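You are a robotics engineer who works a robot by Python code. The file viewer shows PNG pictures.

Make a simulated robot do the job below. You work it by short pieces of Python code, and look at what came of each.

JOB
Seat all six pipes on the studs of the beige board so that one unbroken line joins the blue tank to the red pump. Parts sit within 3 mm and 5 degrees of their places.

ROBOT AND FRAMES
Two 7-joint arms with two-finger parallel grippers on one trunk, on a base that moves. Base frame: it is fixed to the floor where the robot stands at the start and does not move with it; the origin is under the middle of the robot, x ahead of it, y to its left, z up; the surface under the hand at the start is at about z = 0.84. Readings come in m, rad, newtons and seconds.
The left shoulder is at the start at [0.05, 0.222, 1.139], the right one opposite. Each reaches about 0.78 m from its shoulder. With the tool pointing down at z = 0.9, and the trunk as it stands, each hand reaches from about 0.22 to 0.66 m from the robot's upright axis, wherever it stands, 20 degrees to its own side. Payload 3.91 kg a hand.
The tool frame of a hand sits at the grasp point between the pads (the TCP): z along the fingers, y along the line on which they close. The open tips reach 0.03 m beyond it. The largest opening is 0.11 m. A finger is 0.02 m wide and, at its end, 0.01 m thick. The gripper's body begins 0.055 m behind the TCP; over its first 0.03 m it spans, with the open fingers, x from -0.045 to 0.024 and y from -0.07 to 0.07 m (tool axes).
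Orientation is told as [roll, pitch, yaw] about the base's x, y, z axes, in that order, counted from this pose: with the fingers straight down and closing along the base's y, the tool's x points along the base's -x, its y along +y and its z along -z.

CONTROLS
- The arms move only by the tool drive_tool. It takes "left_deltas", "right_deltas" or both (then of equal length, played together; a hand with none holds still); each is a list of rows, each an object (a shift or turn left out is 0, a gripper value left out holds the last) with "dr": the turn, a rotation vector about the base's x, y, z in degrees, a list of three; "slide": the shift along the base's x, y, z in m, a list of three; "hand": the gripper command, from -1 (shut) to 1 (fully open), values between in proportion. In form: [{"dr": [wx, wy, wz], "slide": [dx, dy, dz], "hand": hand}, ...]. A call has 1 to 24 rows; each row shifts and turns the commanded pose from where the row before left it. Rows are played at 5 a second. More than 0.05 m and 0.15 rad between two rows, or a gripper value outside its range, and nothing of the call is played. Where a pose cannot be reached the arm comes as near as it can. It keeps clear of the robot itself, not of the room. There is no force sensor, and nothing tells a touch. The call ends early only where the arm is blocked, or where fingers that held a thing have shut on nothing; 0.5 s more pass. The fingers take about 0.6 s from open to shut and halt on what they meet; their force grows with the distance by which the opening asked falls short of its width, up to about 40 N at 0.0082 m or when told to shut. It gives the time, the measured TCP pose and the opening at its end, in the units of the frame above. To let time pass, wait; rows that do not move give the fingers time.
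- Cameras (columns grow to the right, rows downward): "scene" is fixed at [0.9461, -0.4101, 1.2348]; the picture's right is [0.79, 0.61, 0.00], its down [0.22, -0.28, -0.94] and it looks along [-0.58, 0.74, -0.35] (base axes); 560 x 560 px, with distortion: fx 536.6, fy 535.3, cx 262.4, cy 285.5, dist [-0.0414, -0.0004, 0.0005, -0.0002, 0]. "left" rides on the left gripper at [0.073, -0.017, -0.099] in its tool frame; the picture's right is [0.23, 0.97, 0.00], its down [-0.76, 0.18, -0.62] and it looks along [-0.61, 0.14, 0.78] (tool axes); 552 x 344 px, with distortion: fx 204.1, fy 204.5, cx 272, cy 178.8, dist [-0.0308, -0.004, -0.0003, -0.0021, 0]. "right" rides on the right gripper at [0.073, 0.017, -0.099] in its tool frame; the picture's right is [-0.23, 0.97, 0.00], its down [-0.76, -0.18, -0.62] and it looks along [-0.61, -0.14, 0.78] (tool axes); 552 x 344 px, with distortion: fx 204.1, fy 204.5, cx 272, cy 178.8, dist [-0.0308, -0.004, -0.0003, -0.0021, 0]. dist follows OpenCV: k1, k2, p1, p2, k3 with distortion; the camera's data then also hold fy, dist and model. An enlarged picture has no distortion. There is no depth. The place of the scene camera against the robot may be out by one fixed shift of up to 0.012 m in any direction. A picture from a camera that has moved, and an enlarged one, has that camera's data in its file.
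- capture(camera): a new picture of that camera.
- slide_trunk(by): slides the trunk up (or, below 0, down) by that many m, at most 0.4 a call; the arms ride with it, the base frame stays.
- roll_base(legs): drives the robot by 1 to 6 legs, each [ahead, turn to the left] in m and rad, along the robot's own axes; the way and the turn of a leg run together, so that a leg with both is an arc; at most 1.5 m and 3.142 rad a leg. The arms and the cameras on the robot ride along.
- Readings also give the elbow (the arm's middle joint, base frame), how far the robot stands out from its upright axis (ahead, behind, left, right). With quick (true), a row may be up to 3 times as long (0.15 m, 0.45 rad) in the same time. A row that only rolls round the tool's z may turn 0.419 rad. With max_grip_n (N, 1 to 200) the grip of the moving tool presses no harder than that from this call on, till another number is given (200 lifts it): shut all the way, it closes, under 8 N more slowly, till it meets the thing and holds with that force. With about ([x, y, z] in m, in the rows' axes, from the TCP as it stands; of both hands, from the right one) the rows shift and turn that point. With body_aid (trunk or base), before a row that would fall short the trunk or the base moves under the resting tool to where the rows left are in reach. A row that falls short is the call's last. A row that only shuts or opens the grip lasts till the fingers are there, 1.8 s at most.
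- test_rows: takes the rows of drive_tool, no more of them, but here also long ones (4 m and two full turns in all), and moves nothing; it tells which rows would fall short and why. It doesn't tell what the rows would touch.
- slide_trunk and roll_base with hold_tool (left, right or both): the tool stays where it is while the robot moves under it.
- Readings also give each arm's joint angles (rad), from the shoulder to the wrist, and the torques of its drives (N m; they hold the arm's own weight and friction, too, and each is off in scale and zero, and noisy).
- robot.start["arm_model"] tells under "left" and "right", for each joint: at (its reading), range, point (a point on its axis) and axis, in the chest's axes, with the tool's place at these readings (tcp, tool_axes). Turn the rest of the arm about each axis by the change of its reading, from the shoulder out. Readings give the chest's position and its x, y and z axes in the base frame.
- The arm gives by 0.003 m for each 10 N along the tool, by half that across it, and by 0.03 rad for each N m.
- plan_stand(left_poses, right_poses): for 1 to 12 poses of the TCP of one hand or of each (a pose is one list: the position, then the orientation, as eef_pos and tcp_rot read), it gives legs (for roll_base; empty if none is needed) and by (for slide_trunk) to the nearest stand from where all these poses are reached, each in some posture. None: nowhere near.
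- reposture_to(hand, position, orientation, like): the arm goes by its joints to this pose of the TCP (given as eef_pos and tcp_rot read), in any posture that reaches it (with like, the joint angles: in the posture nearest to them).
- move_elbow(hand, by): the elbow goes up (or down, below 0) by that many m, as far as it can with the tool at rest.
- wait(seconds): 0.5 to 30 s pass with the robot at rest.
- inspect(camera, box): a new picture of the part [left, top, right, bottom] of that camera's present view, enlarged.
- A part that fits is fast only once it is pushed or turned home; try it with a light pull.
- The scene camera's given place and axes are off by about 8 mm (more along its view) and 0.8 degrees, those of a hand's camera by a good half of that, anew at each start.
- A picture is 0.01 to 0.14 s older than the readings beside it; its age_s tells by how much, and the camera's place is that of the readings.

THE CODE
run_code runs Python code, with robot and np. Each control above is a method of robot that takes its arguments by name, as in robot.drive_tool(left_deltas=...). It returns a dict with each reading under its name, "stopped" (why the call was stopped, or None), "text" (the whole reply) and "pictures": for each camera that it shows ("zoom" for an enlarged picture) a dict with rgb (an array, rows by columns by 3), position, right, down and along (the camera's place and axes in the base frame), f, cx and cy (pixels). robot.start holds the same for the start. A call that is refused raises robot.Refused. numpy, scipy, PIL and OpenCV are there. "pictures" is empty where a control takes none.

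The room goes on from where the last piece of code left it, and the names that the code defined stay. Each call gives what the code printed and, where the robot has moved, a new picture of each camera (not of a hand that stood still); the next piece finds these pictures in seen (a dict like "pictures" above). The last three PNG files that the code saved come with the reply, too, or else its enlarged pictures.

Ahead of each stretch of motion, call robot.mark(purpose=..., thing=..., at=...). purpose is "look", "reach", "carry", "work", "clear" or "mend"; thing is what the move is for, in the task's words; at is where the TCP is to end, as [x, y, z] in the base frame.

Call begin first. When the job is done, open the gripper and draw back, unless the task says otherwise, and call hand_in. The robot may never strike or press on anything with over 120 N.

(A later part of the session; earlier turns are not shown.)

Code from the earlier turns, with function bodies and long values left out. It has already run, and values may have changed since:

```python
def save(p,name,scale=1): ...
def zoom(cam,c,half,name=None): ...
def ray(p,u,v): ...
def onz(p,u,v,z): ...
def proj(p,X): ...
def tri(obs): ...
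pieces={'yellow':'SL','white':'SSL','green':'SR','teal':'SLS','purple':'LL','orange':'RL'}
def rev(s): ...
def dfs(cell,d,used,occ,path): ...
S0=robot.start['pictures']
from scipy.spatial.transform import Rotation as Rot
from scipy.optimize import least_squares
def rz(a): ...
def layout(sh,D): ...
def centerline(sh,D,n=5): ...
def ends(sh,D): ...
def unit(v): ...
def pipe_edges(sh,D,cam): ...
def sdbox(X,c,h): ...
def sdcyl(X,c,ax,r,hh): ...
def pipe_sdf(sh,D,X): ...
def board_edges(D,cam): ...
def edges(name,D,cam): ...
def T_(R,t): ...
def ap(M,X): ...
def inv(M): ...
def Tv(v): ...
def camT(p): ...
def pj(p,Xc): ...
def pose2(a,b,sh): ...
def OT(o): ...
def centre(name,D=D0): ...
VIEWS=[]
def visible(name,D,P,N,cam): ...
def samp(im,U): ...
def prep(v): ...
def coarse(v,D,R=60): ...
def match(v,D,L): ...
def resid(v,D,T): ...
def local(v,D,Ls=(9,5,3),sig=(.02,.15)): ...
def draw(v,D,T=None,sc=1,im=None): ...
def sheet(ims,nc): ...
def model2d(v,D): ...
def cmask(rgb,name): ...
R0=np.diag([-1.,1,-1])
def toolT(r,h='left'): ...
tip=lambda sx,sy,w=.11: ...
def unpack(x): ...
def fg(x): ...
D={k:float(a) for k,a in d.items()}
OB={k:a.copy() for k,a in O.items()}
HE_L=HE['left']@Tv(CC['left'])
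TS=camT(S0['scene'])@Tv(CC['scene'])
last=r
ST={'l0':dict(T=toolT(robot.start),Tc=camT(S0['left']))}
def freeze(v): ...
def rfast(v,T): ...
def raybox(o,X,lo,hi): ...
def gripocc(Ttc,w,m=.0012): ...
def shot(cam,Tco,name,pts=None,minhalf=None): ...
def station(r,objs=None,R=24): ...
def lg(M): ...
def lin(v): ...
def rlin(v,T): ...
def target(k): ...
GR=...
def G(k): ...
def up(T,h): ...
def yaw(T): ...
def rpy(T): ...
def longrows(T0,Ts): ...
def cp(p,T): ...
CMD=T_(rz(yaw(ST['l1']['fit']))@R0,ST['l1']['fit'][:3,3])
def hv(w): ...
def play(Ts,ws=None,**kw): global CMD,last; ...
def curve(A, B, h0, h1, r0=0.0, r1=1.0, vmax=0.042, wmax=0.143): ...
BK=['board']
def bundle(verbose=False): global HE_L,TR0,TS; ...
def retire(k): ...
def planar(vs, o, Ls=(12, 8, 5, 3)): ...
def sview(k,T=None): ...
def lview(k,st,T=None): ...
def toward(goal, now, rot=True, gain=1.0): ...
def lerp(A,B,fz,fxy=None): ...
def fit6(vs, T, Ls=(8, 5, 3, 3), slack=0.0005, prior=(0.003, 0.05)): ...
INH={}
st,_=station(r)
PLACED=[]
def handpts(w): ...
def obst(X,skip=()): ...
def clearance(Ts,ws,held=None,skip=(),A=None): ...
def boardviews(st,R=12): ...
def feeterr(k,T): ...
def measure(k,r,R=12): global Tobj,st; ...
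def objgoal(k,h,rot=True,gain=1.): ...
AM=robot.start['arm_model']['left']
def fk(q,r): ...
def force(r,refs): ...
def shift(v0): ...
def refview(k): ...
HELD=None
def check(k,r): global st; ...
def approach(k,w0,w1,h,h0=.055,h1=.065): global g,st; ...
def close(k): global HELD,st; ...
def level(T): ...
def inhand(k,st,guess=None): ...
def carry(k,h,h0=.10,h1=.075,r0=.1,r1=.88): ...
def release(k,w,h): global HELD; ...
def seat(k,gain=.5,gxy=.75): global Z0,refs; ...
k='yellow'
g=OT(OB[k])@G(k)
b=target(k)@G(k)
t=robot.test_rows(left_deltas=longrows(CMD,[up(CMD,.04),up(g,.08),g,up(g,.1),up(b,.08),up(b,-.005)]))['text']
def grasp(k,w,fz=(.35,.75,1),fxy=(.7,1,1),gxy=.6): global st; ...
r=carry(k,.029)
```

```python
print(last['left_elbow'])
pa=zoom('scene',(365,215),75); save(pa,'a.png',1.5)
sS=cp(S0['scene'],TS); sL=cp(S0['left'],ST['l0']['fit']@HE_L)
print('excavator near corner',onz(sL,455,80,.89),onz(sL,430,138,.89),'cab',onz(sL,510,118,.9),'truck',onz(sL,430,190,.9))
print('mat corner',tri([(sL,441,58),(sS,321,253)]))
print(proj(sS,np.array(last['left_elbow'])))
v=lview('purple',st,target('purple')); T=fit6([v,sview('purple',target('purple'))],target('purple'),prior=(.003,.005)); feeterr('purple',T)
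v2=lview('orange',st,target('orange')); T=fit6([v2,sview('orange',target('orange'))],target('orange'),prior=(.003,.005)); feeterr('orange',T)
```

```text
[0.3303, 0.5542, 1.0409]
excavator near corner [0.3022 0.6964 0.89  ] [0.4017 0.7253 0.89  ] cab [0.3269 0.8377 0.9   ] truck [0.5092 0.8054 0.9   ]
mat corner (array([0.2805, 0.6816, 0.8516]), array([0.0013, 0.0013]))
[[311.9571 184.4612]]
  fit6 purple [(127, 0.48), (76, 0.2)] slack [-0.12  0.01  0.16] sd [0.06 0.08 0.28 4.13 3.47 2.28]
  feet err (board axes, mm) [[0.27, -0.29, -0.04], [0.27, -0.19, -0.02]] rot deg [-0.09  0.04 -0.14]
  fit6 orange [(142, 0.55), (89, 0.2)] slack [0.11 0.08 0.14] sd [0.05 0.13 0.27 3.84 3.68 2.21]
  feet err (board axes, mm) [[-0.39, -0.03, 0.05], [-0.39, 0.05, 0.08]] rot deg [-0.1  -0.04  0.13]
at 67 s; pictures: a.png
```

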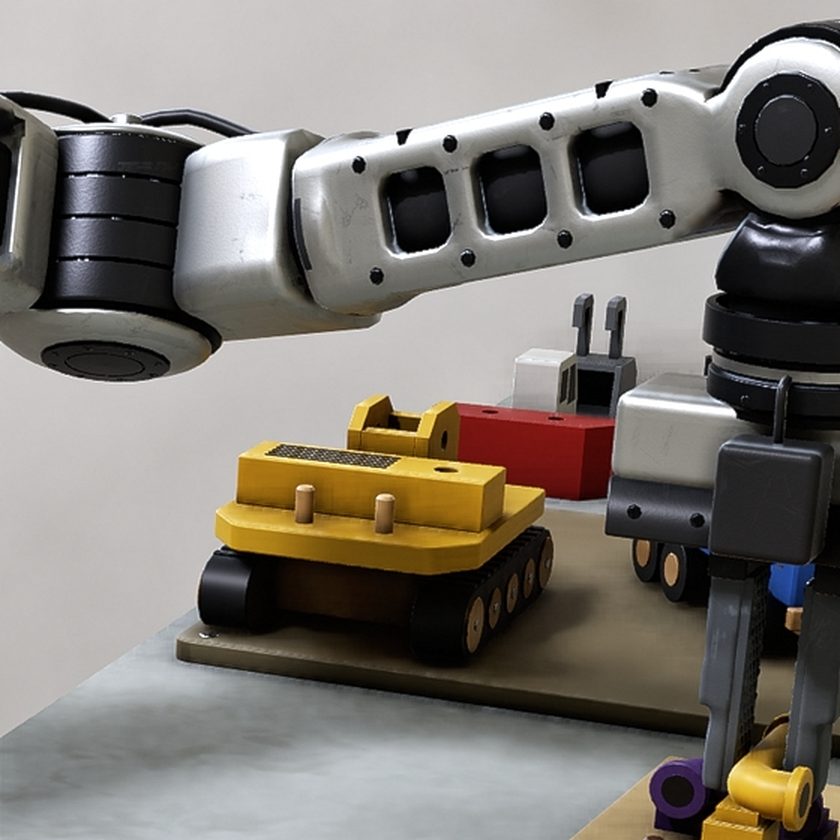

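```python
r=seat(k); print(r['left_elbow'])
```

```text
rows 3 t 68.2 stopped None w 0.0148 pos [0.6082 0.5324 0.9053] read-cmd mm [ 0.962   0.4259 -1.6966] mrad [-2.0015  0.9741  3.1084]
  q [-1.028, 0.77, 1.461, 1.504, 1.164, -1.81, -1.321] tau [-3.33, 4.95, 5.64, 2.72, -0.04, 0.02, 0.07] chest [0.0072, 0.2211, 1.1397]
  force by hand [-0.22 -0.19  0.18  0.01 -0.05 -0.05] fk-cmd [-0.22  1.12 -1.61]
  l38 board [ 4. -4.] 0.74 (22, 0.2)
  l38 board [ 4. -4.] 0.92 (26, 0.25)
  l38 board [ 4. -2.] 0.68 (42, 0.35)
cost 111.4 HE pos [ 74.0654 -12.0226 -99.6703] rot [ 2.9398 -4.9593  3.8035] board [0.5762 0.4266 0.8542 0.0916]
l38 fit-read mm [-0.4095 -0.3712  0.1672] [-0.1242 -0.6445  0.9159]
  fit-cmd [ 0.55  0.05 -1.53] [-1.1 -2.5  2.2]
  fit6 yellow [(67, 0.44), (80, 0.29)] slack [-0.05 -0.01  0.03] sd [0.2  0.13 0.37 4.81 4.75 4.69]
  in hand vs plan (tool axes, mm mrad) [ 0.88 -0.26  0.51 -4.42  2.3  21.61]
  feet err (board axes, mm) [[0.79, -0.3, 9.2], [0.9, -0.3, 9.22]] rot deg [-0.02 -0.15  0.15]
  feet err (board axes, mm) [[0.79, -0.3, 9.2], [0.9, -0.3, 9.22]] rot deg [-0.02 -0.15  0.15]
rows 4 t 69.3 stopped None w 0.0148 pos [0.606  0.5333 0.8962] read-cmd mm [-0.5454  1.146   2.4135] mrad [-2.538  -3.1118  1.114 ]
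  q [-1.016, 0.761, 1.433, 1.499, 1.154, -1.785, -1.326] tau [-2.89, 4.44, 3.02, 1.54, 0.12, 0.05, 0.02] chest [0.0069, 0.2195, 1.1399]
  force by hand [ 1.06 -1.   -8.81  0.02  0.16 -0.07] fk-cmd [ 0.43 -0.43  2.17]
  l39 board [ -4. -10.] 0.86 (26, 0.28)
  l39 board [ -4. -10.] 0.61 (42, 0.42)
cost 116.2 HE pos [ 73.9432 -11.9757 -99.5976] rot [ 2.9306 -4.8056  3.5708] board [0.5761 0.4267 0.8542 0.0919]
l39 fit-read mm [ 0.8662 -1.189   0.0375] [-0.0905 -0.4733  0.013 ]
  fit-cmd [ 0.32 -0.04  2.45] [ 2.9 -3.3  1.1]
  fit6 yellow [(62, 0.41), (68, 0.29)] slack [-0.06 -0.03 -0.01] sd [0.25 0.14 0.39 4.95 5.05 5.4 ]
  in hand vs plan (tool axes, mm mrad) [ 0.84 -0.27  0.4  -5.69  3.21 20.69]
  feet err (board axes, mm) [[0.16, -0.33, 0.16], [0.25, -0.33, 0.17]] rot deg [-0.01 -0.45  0.13]
[0.3237, 0.5493, 1.0335]
at 69 s; pictures: scene, left, a.png
```

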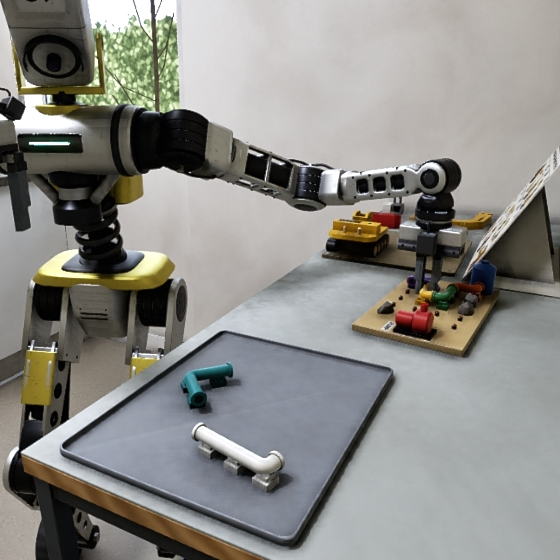

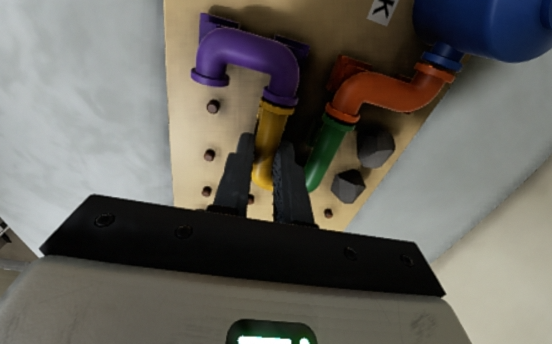

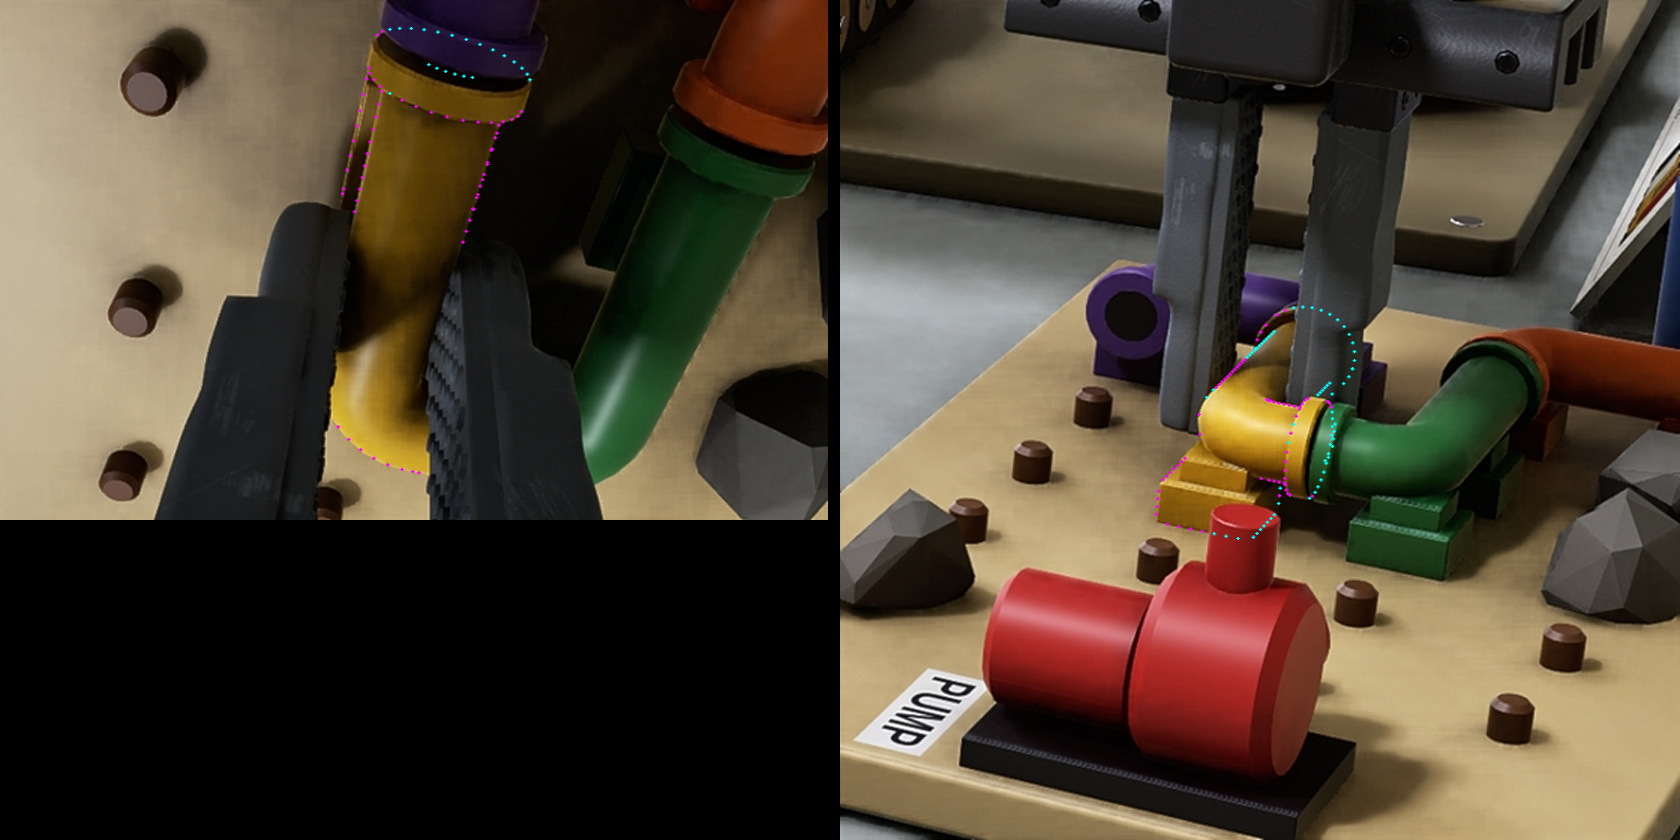

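```python
_bv=boardviews
def occ_others(Tc,k2,go=None):
    parts=[(k3,inv(Tc)@target(k3)) for k3 in PLACED if k3!=k2]+([(HELD,inv(HE_L)@INH[HELD])] if HELD and go and HELD!=k2 else [])
    def occ(Xc):
        h=go(Xc) if go else np.zeros(len(Xc),bool); X=Xc[:,None]-unit(Xc)[:,None]*np.arange(0.001,.09,.003)[None,:,None]
        if len(Xc):
            for k3,M in parts: h|=pipe_sdf(pieces[k3],D,ap(inv(M),X)).min(1)<.0007
        return h
    return occ
def boardviews(st,R=12):
    out=_bv(st,R); Tc=ST[st]['T']@HE_L
    for k2 in PLACED:
        key=k2+'_b'
        if key not in BK:
            T=target(k2); v=sview(k2,T); v['occ']=occ_others(TS,k2); o=np.r_[T[:3,3],np.arctan2(T[1,0],T[0,0])]; o2,n,e=planar([v],o,(4,3))
            if n[0]<30: continue
            BK.append(key); OB[key]=o2; v['key']=key; freeze(v); v.pop('occ'); VIEWS.append(v)
        v=lview(k2,st,OT(OB[key]))
        if v is None: continue
        v['occ']=occ_others(Tc,k2,v['occ'])
        if len(model2d(v,D)[0])<70: continue
        c=coarse(v,D,R); q=local(v,D,(5,3),sig=(.01,.02)); print(' ',st,key,c[0],q)
        if q and q[0]>50 and q[1]<.6: v['key']=key; freeze(v); v.pop('occ'); VIEWS.append(v); out.append(v)
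    return out
r=release(k,.024,.032); print(r['left_elbow'])
GR['white']=([.04,0,.0335],0)
k='white'; g=OT(OB[k])@G(k); b=target(k)@G(k)
t=robot.test_rows(left_deltas=longrows(CMD,[up(CMD,.04),up(g,.08),g,up(g,.1),up(b,.08),up(b,-.005)]))['text']; print(t)
if t.startswith('every'): r=approach(k,.024,.038,.036); print(r['left_elbow'])
```

```text
rows 4 t 70.4 stopped None w 0.0237 pos [0.6068 0.5328 0.9289] read-cmd mm [ 0.2546  0.646  -0.8865] mrad [-2.538  -3.1118  1.114 ]
  q [-1.051, 0.787, 1.527, 1.517, 1.18, -1.868, -1.316] tau [-3.54, 4.47, 5.69, 1.84, -0.01, -0.11, -0.01] chest [0.0076, 0.2199, 1.1389]
  l40 board [ 2. -4.] 0.89 (51, 0.27)
  l40 board [ 2. -2.] 0.69 (44, 0.32)
  l40 green_b [6. 4.] (53, 0.49)
  l40 orange_b [0. 2.] (146, 0.57)
  l40 purple_b [2. 2.] (129, 0.51)
  l40 yellow_b [2. 0.] (126, 0.51)
cost 130.1 HE pos [ 74.0502 -12.0036 -99.6434] rot [ 2.7606 -5.0173  3.6756] board [0.5762 0.4266 0.8542 0.0916]
l40 fit-read mm [ 0.0067 -0.5256  0.1024] [ 0.6637 -1.1279 -1.1167]
  fit6 yellow [(130, 0.37), (74, 0.31)] slack [-0.07 -0.04  0.  ] sd [0.21 0.07 0.39 8.03 4.78 2.84]
  feet err (board axes, mm) [[0.24, -0.28, 0.12], [0.43, -0.28, 0.08]] rot deg [ 0.06 -0.48  0.28]
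[0.33, 0.5524, 1.039]
left hand would fall short: row 3 (row 3: joint 1, 2 at its end (1 is at the shoulder); short by 0.021 m and 0.0 rad; another posture of the arm reaches the last pose; with body_aid the robot looks for a place from which the rows are in reach)
at 70 s; pictures: scene, left, a.png
```

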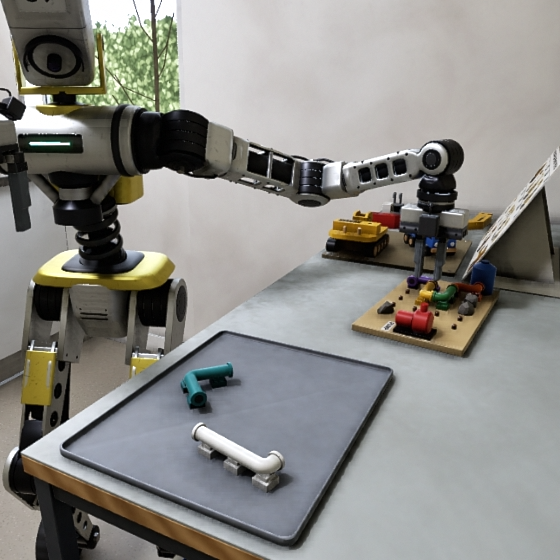

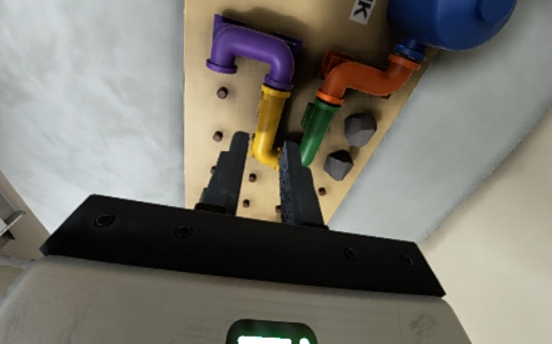

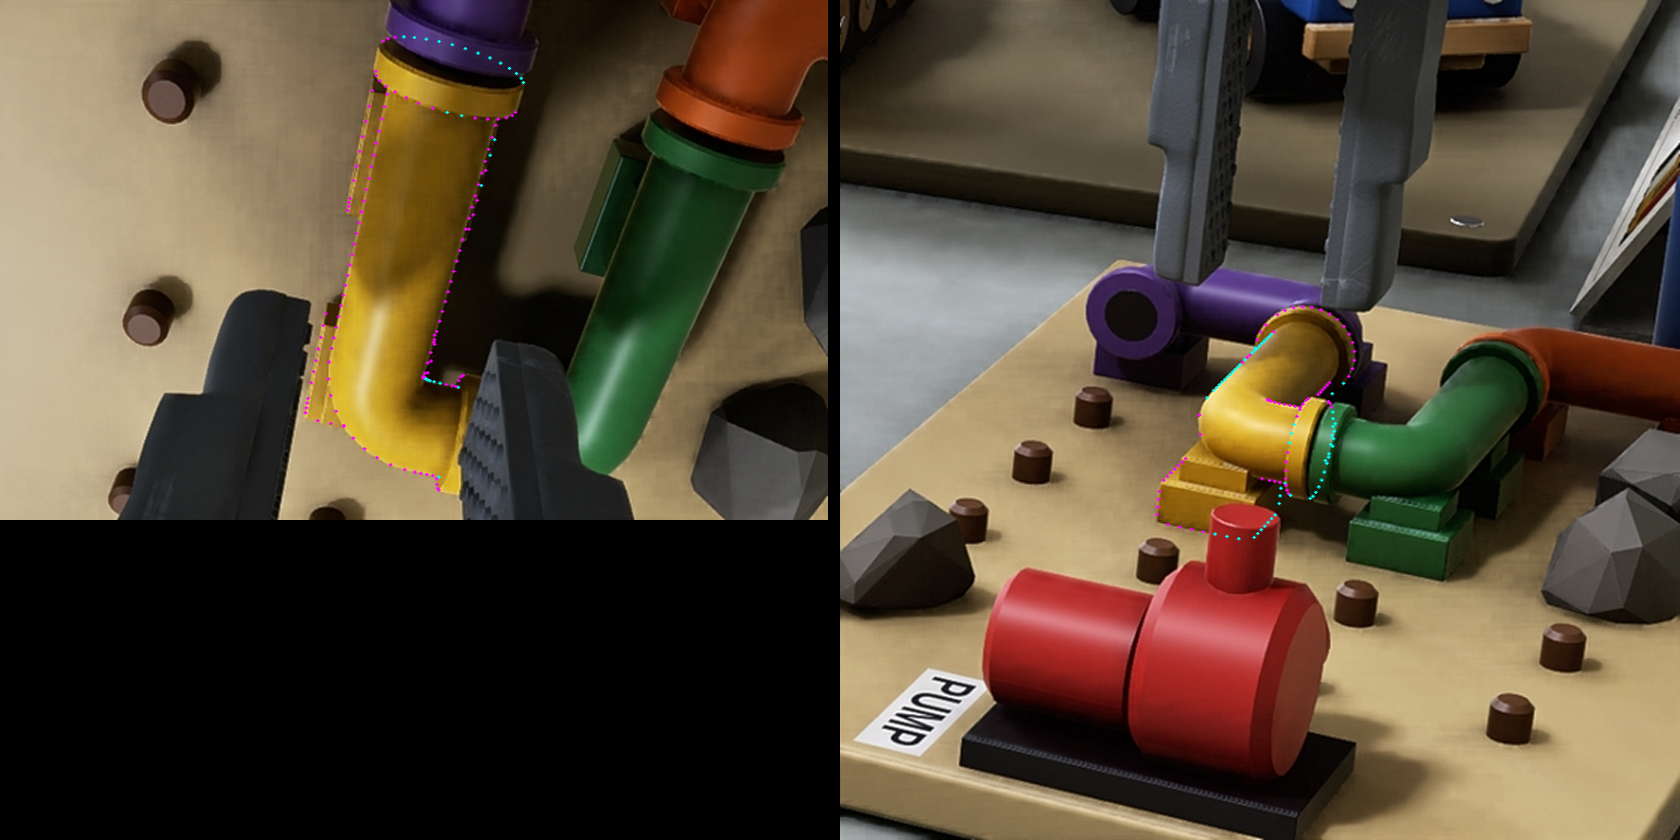

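```python
def rowsof(A,Ts):
    rows=[]
    for T in Ts: rows.append(dict(slide=(T[:3,3]-A[:3,3]).tolist(),dr=np.degrees(Rot.from_matrix(T[:3,:3]@A[:3,:3].T).as_rotvec()).tolist())); A=T
    return rows
for k2 in('white','teal'):
    g=OT(OB[k2])@G(k2); b=target(k2)@G(k2); Ts=curve(CMD,up(g,.036),.055,.065,.06,.9)+[g]; Ts=(Ts+[up(g,.09),up(b,.08),b])[:24]
    print(k2,len(Ts),robot.test_rows(left_deltas=rowsof(CMD,Ts))['text'])
def fkT(q,r=None):
    r=r or last; M=T_(np.array(r['chest axes']).T,np.array(r['chest position']))
    for i in range(7):
        a=unit(np.array(AM['axis'][i],float)); p=np.array(AM['point'][i])
        if i==3: el=ap(M,p)
        Rm=Rot.from_rotvec(a*(q[i]-AM['at'][i])).as_matrix(); M=M@T_(Rm,p-Rm@p)
    return M@T_(R0,np.array(AM['tcp'])),el
def ik(T,q0,j,val):
    o=least_squares(lambda q: np.r_[lg(inv(T)@fkT(q)[0])*[1,1,1,.3,.3,.3],.1*(q[j]-val)],q0); return o.x,o.cost
g=OT(OB['white'])@G('white'); q=np.array([-0.873, 2.213, 0.354, 1.489, 2.091, -1.042, 1.2])
for v3 in np.arange(1.2,-1.6,-.3):
    q,c=ik(g,q,2,v3); print(q.round(2),round(c,8),fkT(q)[1])
```

```text
white 22 left hand would fall short: row 19 (row 19: joint 1, 2 at its end (1 is at the shoulder); short by 0.022 m and 0.0 rad; another posture of the arm reaches the last pose; with body_aid the robot looks for a place from which the rows are in reach)
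teal 24 every row is in reach
[-1.53  2.33  1.2   1.01  1.78 -1.3   1.16] 0.0 [0.5103 0.2085 1.1408]
[-1.39  2.39  0.9   1.01  2.   -1.19  1.12] 0.0 [0.5053 0.197  1.1667]
[-1.28  2.48  0.6   1.01  2.25 -1.08  1.05] 0.0 [0.4951 0.1794 1.1914]
[-1.21  2.6   0.3   1.01  2.57 -0.99  0.92] 0.0 [0.4785 0.1548 1.2121]
[-1.18  2.76 -0.    1.01  2.96 -0.93  0.74] 0.0 [0.4553 0.124  1.2242]
[-1.21  2.92 -0.3   1.01  3.4  -0.94  0.53] 0.0 [0.4278 0.0909 1.2229]
[-1.28  3.07 -0.6   1.01  3.81 -1.01  0.34] 0.0 [0.4006 0.0612 1.2068]
[-1.39  3.19 -0.9   1.01  4.17 -1.14  0.22] 0.0 [0.3777 0.0393 1.179 ]
[-1.53  3.27 -1.2   1.01  4.48 -1.29  0.15] 0.0 [0.3616 0.0271 1.144 ]
[-1.68  3.3  -1.5   1.01  4.76 -1.44  0.14] 0.0 [0.3531 0.0248 1.106 ]
at 70 s; pictures: scene
```

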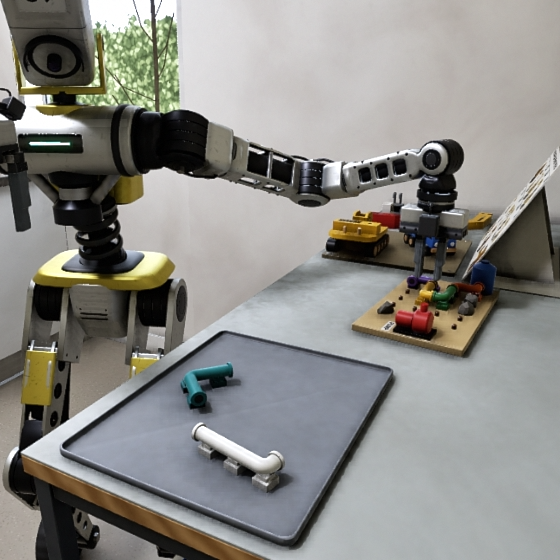

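```python
rg=np.array(AM['range'])
for dz in(.03,.045,.06,.08):
    q=np.array([-1.2,2.5,.6,1.,2.2,-1.1,1.05]); out=[]
    for v3 in np.arange(1.2,0,-.1):
        q,c=ik(up(g,dz),q,2,v3); out.append((np.minimum(q-rg[:,0],rg[:,1]-q).min().round(3),q.round(2).tolist()))
    print(dz,max(out))
b=target('white')@G('white'); gt=OT(OB['teal'])@G('teal'); bt=target('teal')@G('teal')
for dz in(.045,.06):
    print(dz,robot.test_rows(left_deltas=longrows(CMD,[up(CMD,.04),up(g,.036+dz),up(g,dz),up(g,.09+dz),up(b,.07+dz),up(b,dz-.005),up(b,.07+dz),up(gt,.07+dz),up(gt,dz),up(gt,.09+dz),up(bt,.07+dz),up(bt,dz-.005),up(bt,dz+.1)]))['text'])
    Ts=curve(CMD,up(g,.036+dz),.055,.012,.06,.9); print(len(Ts),clearance(Ts,[.038]*len(Ts)),robot.test_rows(left_deltas=rowsof(CMD,Ts+[up(g,dz)]))['text'])
```

```text
0.03 (np.float64(-0.006), [-1.16, 2.55, 0.4, 1.03, 2.44, -1.07, 0.98])
0.045 (np.float64(0.022), [-1.12, 2.54, 0.4, 1.04, 2.44, -1.1, 0.99])
0.06 (np.float64(0.034), [-1.12, 2.5, 0.5, 1.05, 2.34, -1.16, 1.03])
0.08 (np.float64(0.067), [-1.08, 2.5, 0.5, 1.05, 2.34, -1.2, 1.03])
0.045 every row is in reach
18 {'pump': 30.4, 'rock': 43.2, 'green': 21.6, 'orange': 35.3, 'purple': 36.2, 'yellow': 21.5} every row is in reach
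0.06 left hand would fall short: row 5, 7, 8, 13 (row 5: joint 1, 6 at its end (1 is at the shoulder); short by 0.151 m and 0.401 rad; another posture of the arm reaches the last pose; with body_aid the robot looks for a place from which the rows are in reach)
18 {'pump': 33.7, 'rock': 43.2, 'green': 21.6, 'orange': 35.3, 'purple': 36.2, 'yellow': 21.5} every row is in reach
at 70 s; pictures: scene
```

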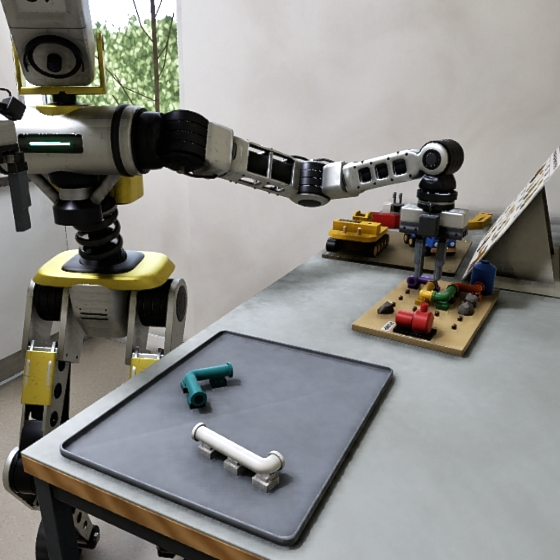

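```python
o,n,e=planar([sview(k)],OB[k],(6,3)); print('scene check',((o-OB[k])*1000).round(2),n,e)
dz=.05; Ts=curve(CMD,up(g,.038+dz),.055,.012,.06,.9); n=len(Ts); ws=list(np.interp(np.arange(n),[1,n-4],[.024,.038]))
t=robot.test_rows(left_deltas=rowsof(CMD,Ts+[up(g,dz)]))['text']; print(t)
if t.startswith('every'):
    robot.mark(purpose='reach',thing='white pipe',at=g[:3,3].tolist())
    r=play(Ts,ws)
    if not r['stopped']:
        r=robot.slide_trunk(by=-dz); print(r['text']); last=r; CMD=up(CMD,-dz); print((toolT(r)[:3,3]-CMD[:3,3])*1000)
        st,vs=station(r); bundle(); g=OT(OB[k])@G(k)
        print('grasp err (tool axes)',(lg(inv(g)@ST[st].get('fit',ST[st]['T']))*1000).round(2)); save(sheet([draw(v,D,sc=1.5) for v in vs],2),'a.png')
```

```text
scene check [ 0.04 -0.04  0.   -0.45] [154] 0.19
every row is in reach
rows 18 t 74.5 stopped None w 0.0387 pos [ 0.6311 -0.0436  0.9664] read-cmd mm [ 0.1248 -0.0762  0.5986] mrad [ 0.8126 -5.0338 -1.3077]
  q [-1.133, 2.417, 0.721, 1.051, 2.138, -1.292, 1.094] tau [12.82, 2.38, 4.49, -2.54, -0.05, 0.08, 0.13] chest [0.0076, 0.2195, 1.138]
t: 75.7
left_eef_pos: [0.6311, -0.0429, 0.9146]
left_tcp_rot: [-0.001, -0.008, -0.039]
left_grip_width: 0.0387
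left_joint angles: [-1.136, 2.412, 0.728, 1.052, 2.131, -1.293, 1.096]
left_joint torques: [13.1, 2.75, 4.61, -2.95, -0.01, 0.08, 0.03]
left_elbow: [0.4964, 0.2028, 1.1749]
right_eef_pos: [0.2529, -0.1004, 1.0407]
right_tcp_rot: [-0.001, 0.0, -1.028]
right_grip_width: 0.1101
right_joint angles: [1.845, 0.098, -1.436, 1.464, -1.312, 1.754, -1.731]
right_joint torques: [11.07, 1.9, 5.62, -0.54, 0.06, -0.07, 0.05]
right_elbow: [-0.0165, -0.1868, 1.1722]
trunk travel left (down, up): [-0.331, 0.152]
robot x, y, heading: [0.0079, 0.2203, -1.029]
stands out: [0.607, 0.293, 0.482, 0.293]
chest position: [0.0078, 0.2204, 1.0887]
chest axes: [[0.5159, -0.8567, 0.0], [0.8567, 0.5159, 0.0], [0.0, 0.0, 1.0]]
[ 0.1248  0.6238 -1.2014]
l41 white [-2.  0.] (214, 0.22)
cost 132.5 HE pos [ 74.0561 -11.9884 -99.645 ] rot [ 2.7524 -5.0386  3.7837] board [0.5762 0.4266 0.8542 0.0914]
l41 fit-read mm [0.4394 0.5644 0.3069] [-0.4837 -0.021  -0.3423]
grasp err (tool axes) [ -0.6    1.26 -37.12   0.53  -8.02   1.67]
at 76 s; pictures: scene, right, left, a.png
```

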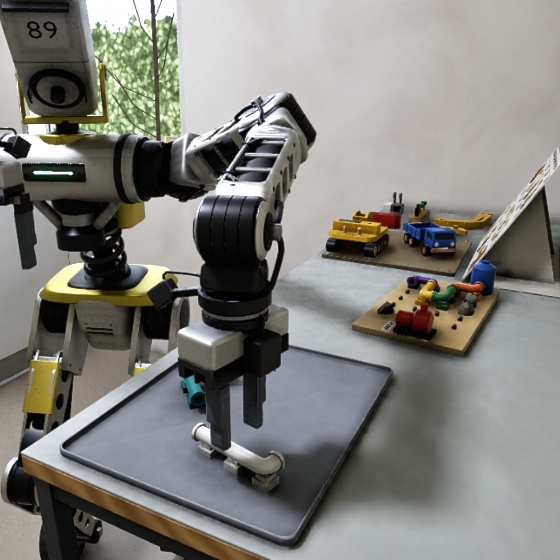

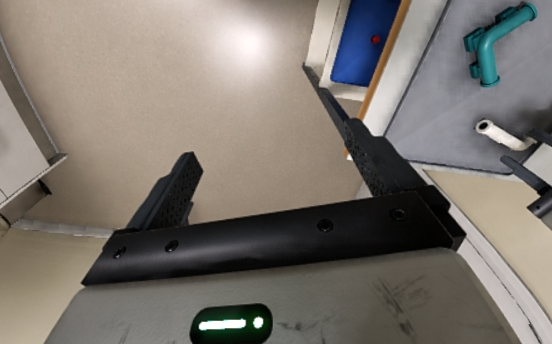

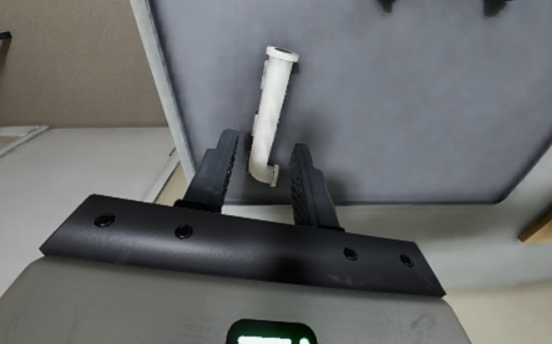

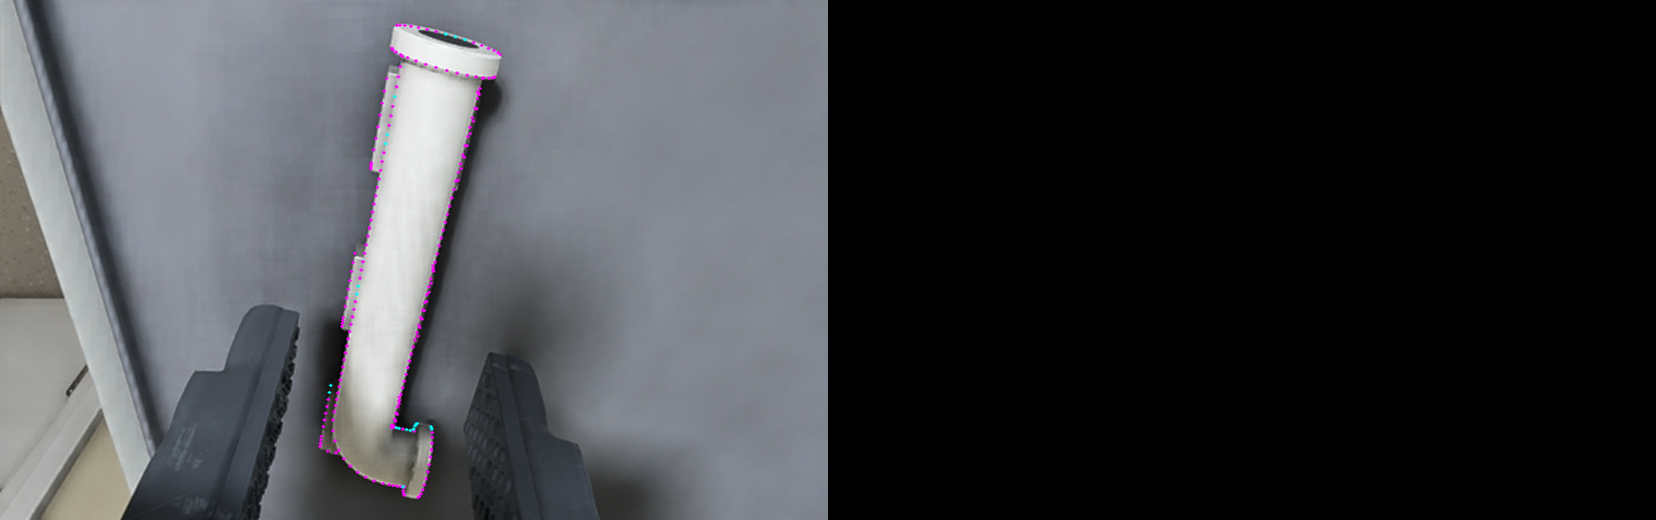

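```python
t=robot.test_rows(left_deltas=rowsof(CMD,lerp(CMD,g,[.35,.75,1])))['text']; print(t)
if t.startswith('every'): r=grasp(k,.031,gxy=.8)
if HELD==k:
    goal=level(target(k)@inv(INH[k]))
    for h0,h1 in((.10,.075),(.085,.06)):
        Ts=curve(CMD,up(goal,.035),h0,h1,.1,.88,vmax=.04)+[up(goal,.029)]; print(len(Ts),clearance(Ts,[.02]*len(Ts),k),robot.test_rows(left_deltas=rowsof(CMD,Ts+[up(goal,-.004),up(goal,.04)]))['text'])
```

```text
every row is in reach
{'white': 4.6}
rows 3 t 76.6 stopped None w 0.0308 pos [ 0.6308 -0.0426  0.8781] read-cmd mm [ 0.3541  1.9191 -0.356 ] mrad [-0.3388 -1.999  -1.1448]
  q [-1.162, 2.471, 0.572, 1.042, 2.271, -1.168, 1.049] tau [13.06, 2.43, 3.87, -3.02, -0.07, 0.04, 0.14] chest [0.0078, 0.2204, 1.0884]
l42 white [0. 2.] (163, 0.22)
cost 133.7 HE pos [ 74.0434 -12.0052 -99.6298] rot [ 2.77   -4.9483  3.8023] board [0.5762 0.4266 0.8542 0.0914]
l42 fit-read mm [ 0.1071 -0.2032 -0.4239] [-0.1612  0.1272 -0.5651]
grasp err (tool axes) [ 0.01  0.75  0.12 -0.16  2.13 -0.78]
rows 1 t 77.2 stopped None w 0.0192 pos [ 0.6307 -0.0427  0.8779] read-cmd mm [ 0.2541  1.8191 -0.556 ] mrad [-0.3752 -2.9983 -1.145 ]
  q [-1.162, 2.47, 0.574, 1.042, 2.269, -1.168, 1.049] tau [13.94, 1.41, 3.85, -2.99, 0.0, 0.0, 0.06] chest [0.0079, 0.2204, 1.0883]
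  fit6 white [(116, 0.24), (117, 0.22)] slack [-0.09 -0.11 -0.12] sd [0.14 0.12 0.51 5.08 2.51 2.29]
  in hand vs plan (tool axes, mm mrad) [-0.17  0.06 -0.45  3.22 -0.1   0.56]
20 {'pump': 31.2, 'rock': 14.9, 'teal': 54.6, 'green': 38.3, 'purple': 8.7, 'yellow': 15.6} every row is in reach
20 {'pump': 23.5, 'rock': 14.9, 'teal': 49.8, 'green': 38.3, 'purple': 8.7, 'yellow': 15.6} every row is in reach
at 77 s; pictures: scene, left, a.png
```

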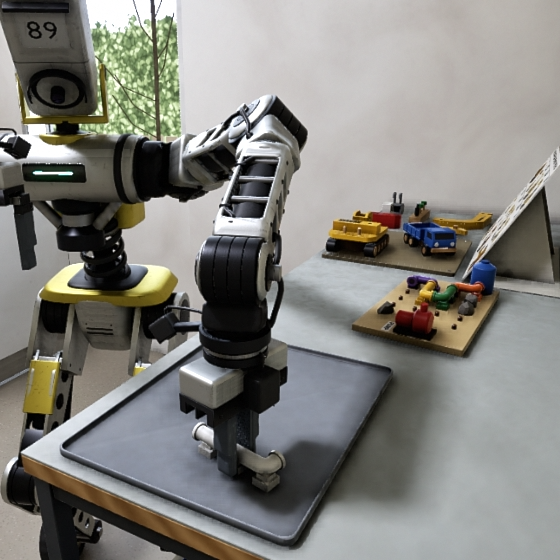

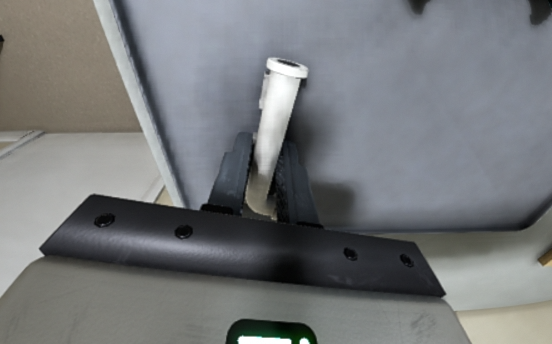

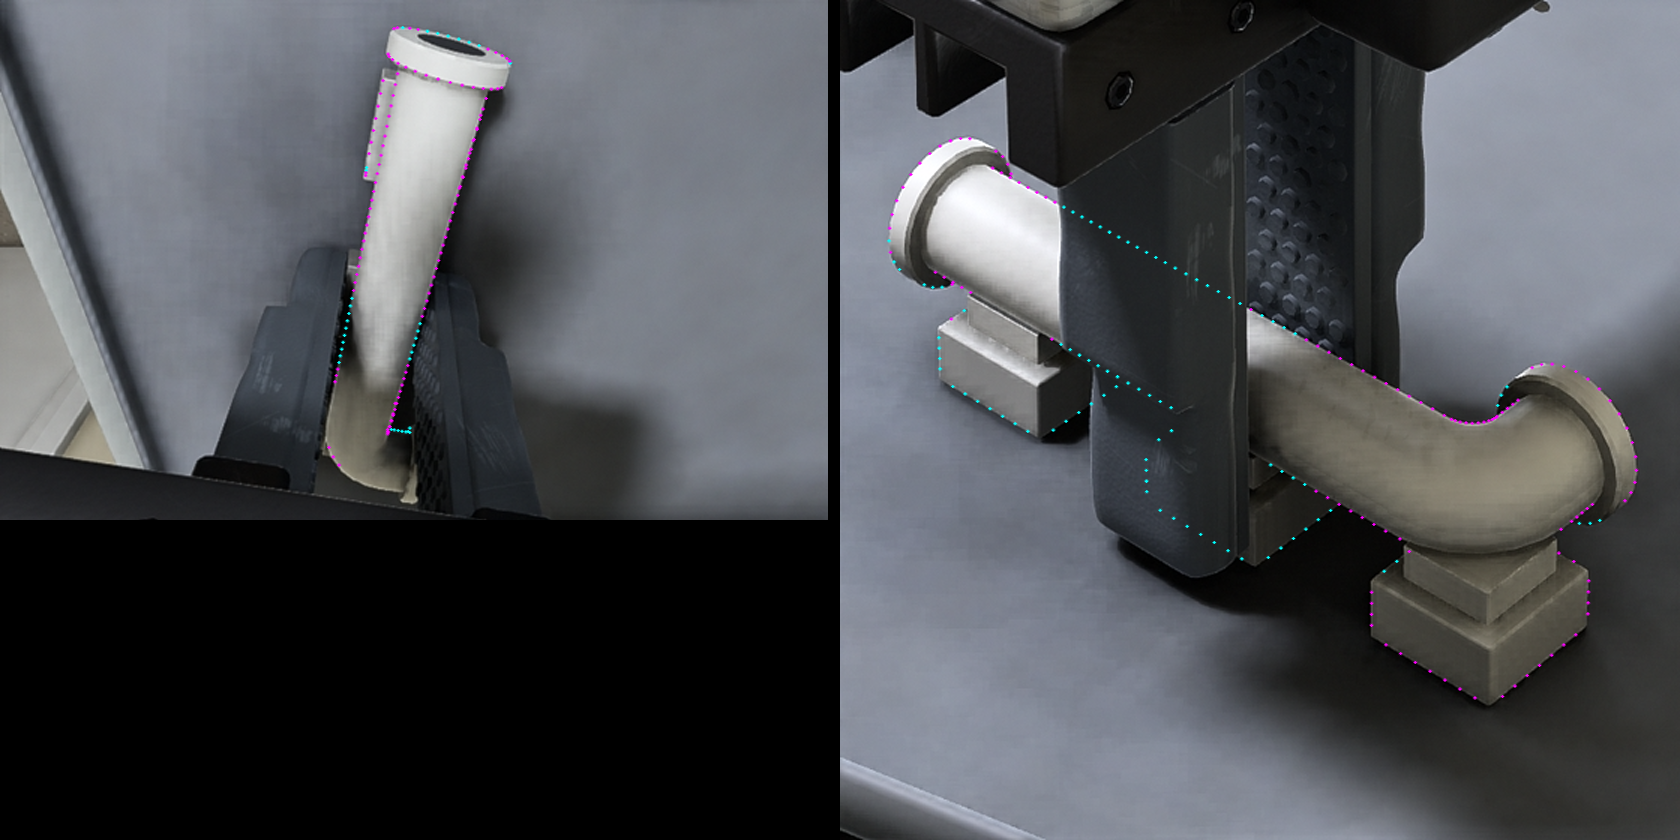

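```python
robot.mark(purpose='carry',thing='white pipe',at=goal[:3,3].tolist())
r=robot.slide_trunk(by=dz); last=r; CMD=up(CMD,dz); print(r['stopped'],r['left_grip_width'],(toolT(r)[:3,3]-CMD[:3,3])*1000)
Ts=curve(CMD,up(goal,.035),.03,.075,.03,.88,vmax=.04)+[up(goal,.029)]; t=robot.test_rows(left_deltas=rowsof(CMD,Ts+[up(goal,-.004),up(goal,.04)]))['text']; print(t)
if t.startswith('every'):
    r=carry(k,.029,.03,.075,.03,.88); refs=[r]; print(r['left_elbow']); print(clearance([level(target(k)@inv(INH[k]))],[.029],k))
```

```text
None 0.0192 [ 0.1541  1.7191 -2.056 ]
every row is in reach
19 {'pump': 29.8, 'rock': 14.9, 'green': 38.7, 'purple': 8.7, 'yellow': 16.0}
rows 19 t 82.9 stopped None w 0.0192 pos [0.5708 0.5071 0.9159] read-cmd mm [ 2.0859  0.6527 -0.3728] mrad [ 0.9959  0.0903 -3.2112]
  q [-1.025, 0.667, 1.489, 1.738, 1.182, -1.89, -1.236] tau [-4.7, 4.97, 5.77, 2.16, 0.03, -0.11, 0.01] chest [0.0063, 0.2198, 1.1385]
  l44 board [8. 2.] 0.89 (78, 0.36)
  l44 green_b [10.  4.] (67, 0.31)
  l44 orange_b [8. 0.] (129, 0.54)
  l44 purple_b [6. 0.] (100, 0.73)
  l44 yellow_b [6. 2.] (121, 0.22)
cost 142.0 HE pos [ 74.0594 -12.0376 -99.5923] rot [ 2.5675 -5.0473  3.8625] board [0.5762 0.4266 0.8542 0.0914]
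l44 fit-read mm [-0.8276 -0.1801 -0.5805] [ 0.7628 -1.17    0.2991]
  fit-cmd [ 1.26  0.47 -0.95] [-0.8 -0.2 -3.5]
  fit6 white [(123, 0.26), (93, 0.21)] slack [ 0.02 -0.01 -0.1 ] sd [0.13 0.1  0.43 5.04 3.4  2.2 ]
  in hand vs plan (tool axes, mm mrad) [-0.25 -0.1  -0.71  3.93 -0.93  2.25]
  feet err (board axes, mm) [[1.13, 0.25, 28.24], [0.92, 0.25, 28.29], [0.71, 0.25, 28.33]] rot deg [-0.06  0.27 -0.3 ]
[0.2979, 0.5561, 1.023]
{'rock': 13.1, 'green': 27.7, 'orange': 59.6, 'purple': 1.7, 'yellow': 5.1}
at 83 s; pictures: scene, right, left, a.png
```

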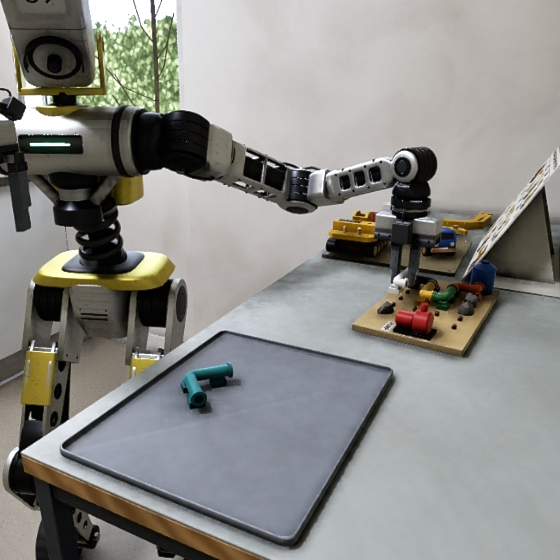

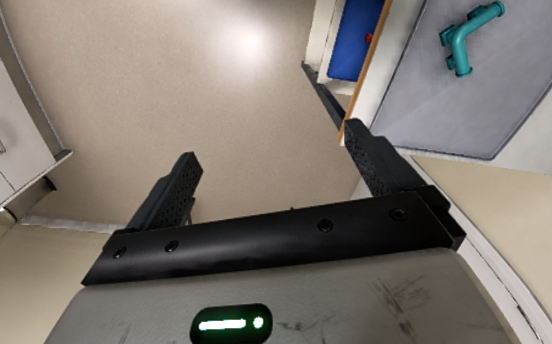

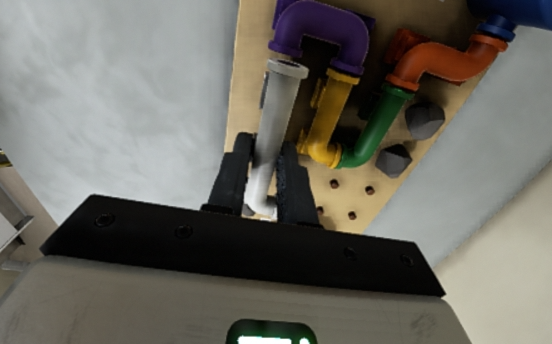

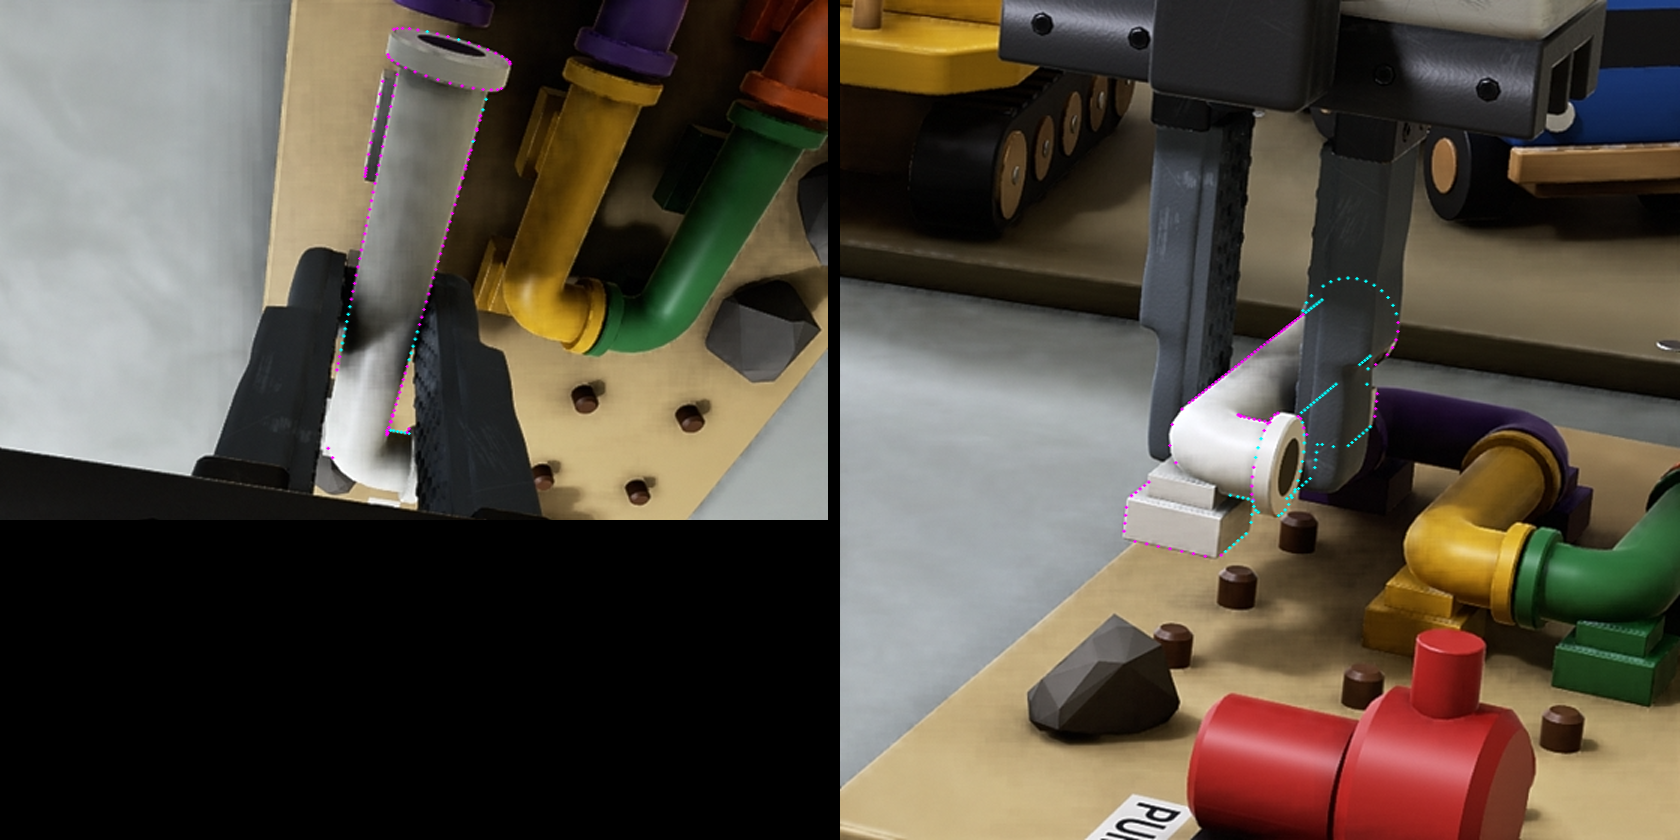

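```python
r=seat(k); print(r['left_elbow'])
```

```text
rows 3 t 84.0 stopped None w 0.0192 pos [0.5687 0.5089 0.8958] read-cmd mm [ 0.7133  2.7204 -1.6869] mrad [-3.7454  2.0108 -2.8001]
  q [-1.011, 0.641, 1.442, 1.731, 1.157, -1.847, -1.25] tau [-3.57, 4.4, 5.46, 2.44, -0.07, 0.02, 0.0] chest [0.0062, 0.2198, 1.1385]
  force by hand [ 0.33 -0.42 -1.36  0.11 -0.09 -0.01] fk-cmd [-2.11  2.93 -1.15]
  l45 board [ 4. -4.] 0.93 (52, 0.33)
  l45 green_b [-2. -2.] (58, 0.31)
  l45 orange_b [-2. -2.] (131, 0.37)
  l45 purple_b [ 8. -2.] (86, 0.6)
  l45 yellow_b [ 2. -2.] (106, 0.16)
cost 149.9 HE pos [ 74.0245 -12.0425 -99.6202] rot [ 2.7463 -5.1418  3.9578] board [0.5763 0.4267 0.8542 0.0914]
l45 fit-read mm [-0.5883 -0.1634  0.7729] [0.7536 1.0211 1.8778]
  fit-cmd [ 0.12  2.56 -0.91] [-3.1 -2.5 -4.7]
  fit6 white [(81, 0.28), (81, 0.17)] slack [-0.08 -0.06 -0.06] sd [0.19 0.11 0.47 5.25 3.91 2.55]
  in hand vs plan (tool axes, mm mrad) [-0.38 -0.18 -0.77  5.78 -0.71  2.02]
  feet err (board axes, mm) [[-0.76, 2.03, 9.51], [-0.9, 2.04, 9.62], [-1.04, 2.04, 9.73]] rot deg [-0.15  0.37 -0.2 ]
  feet err (board axes, mm) [[-0.76, 2.03, 9.51], [-0.9, 2.04, 9.62], [-1.04, 2.04, 9.73]] rot deg [-0.15  0.37 -0.2 ]
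not seating
[0.2941, 0.5563, 1.0166]
at 84 s; pictures: scene, left, a.png
```

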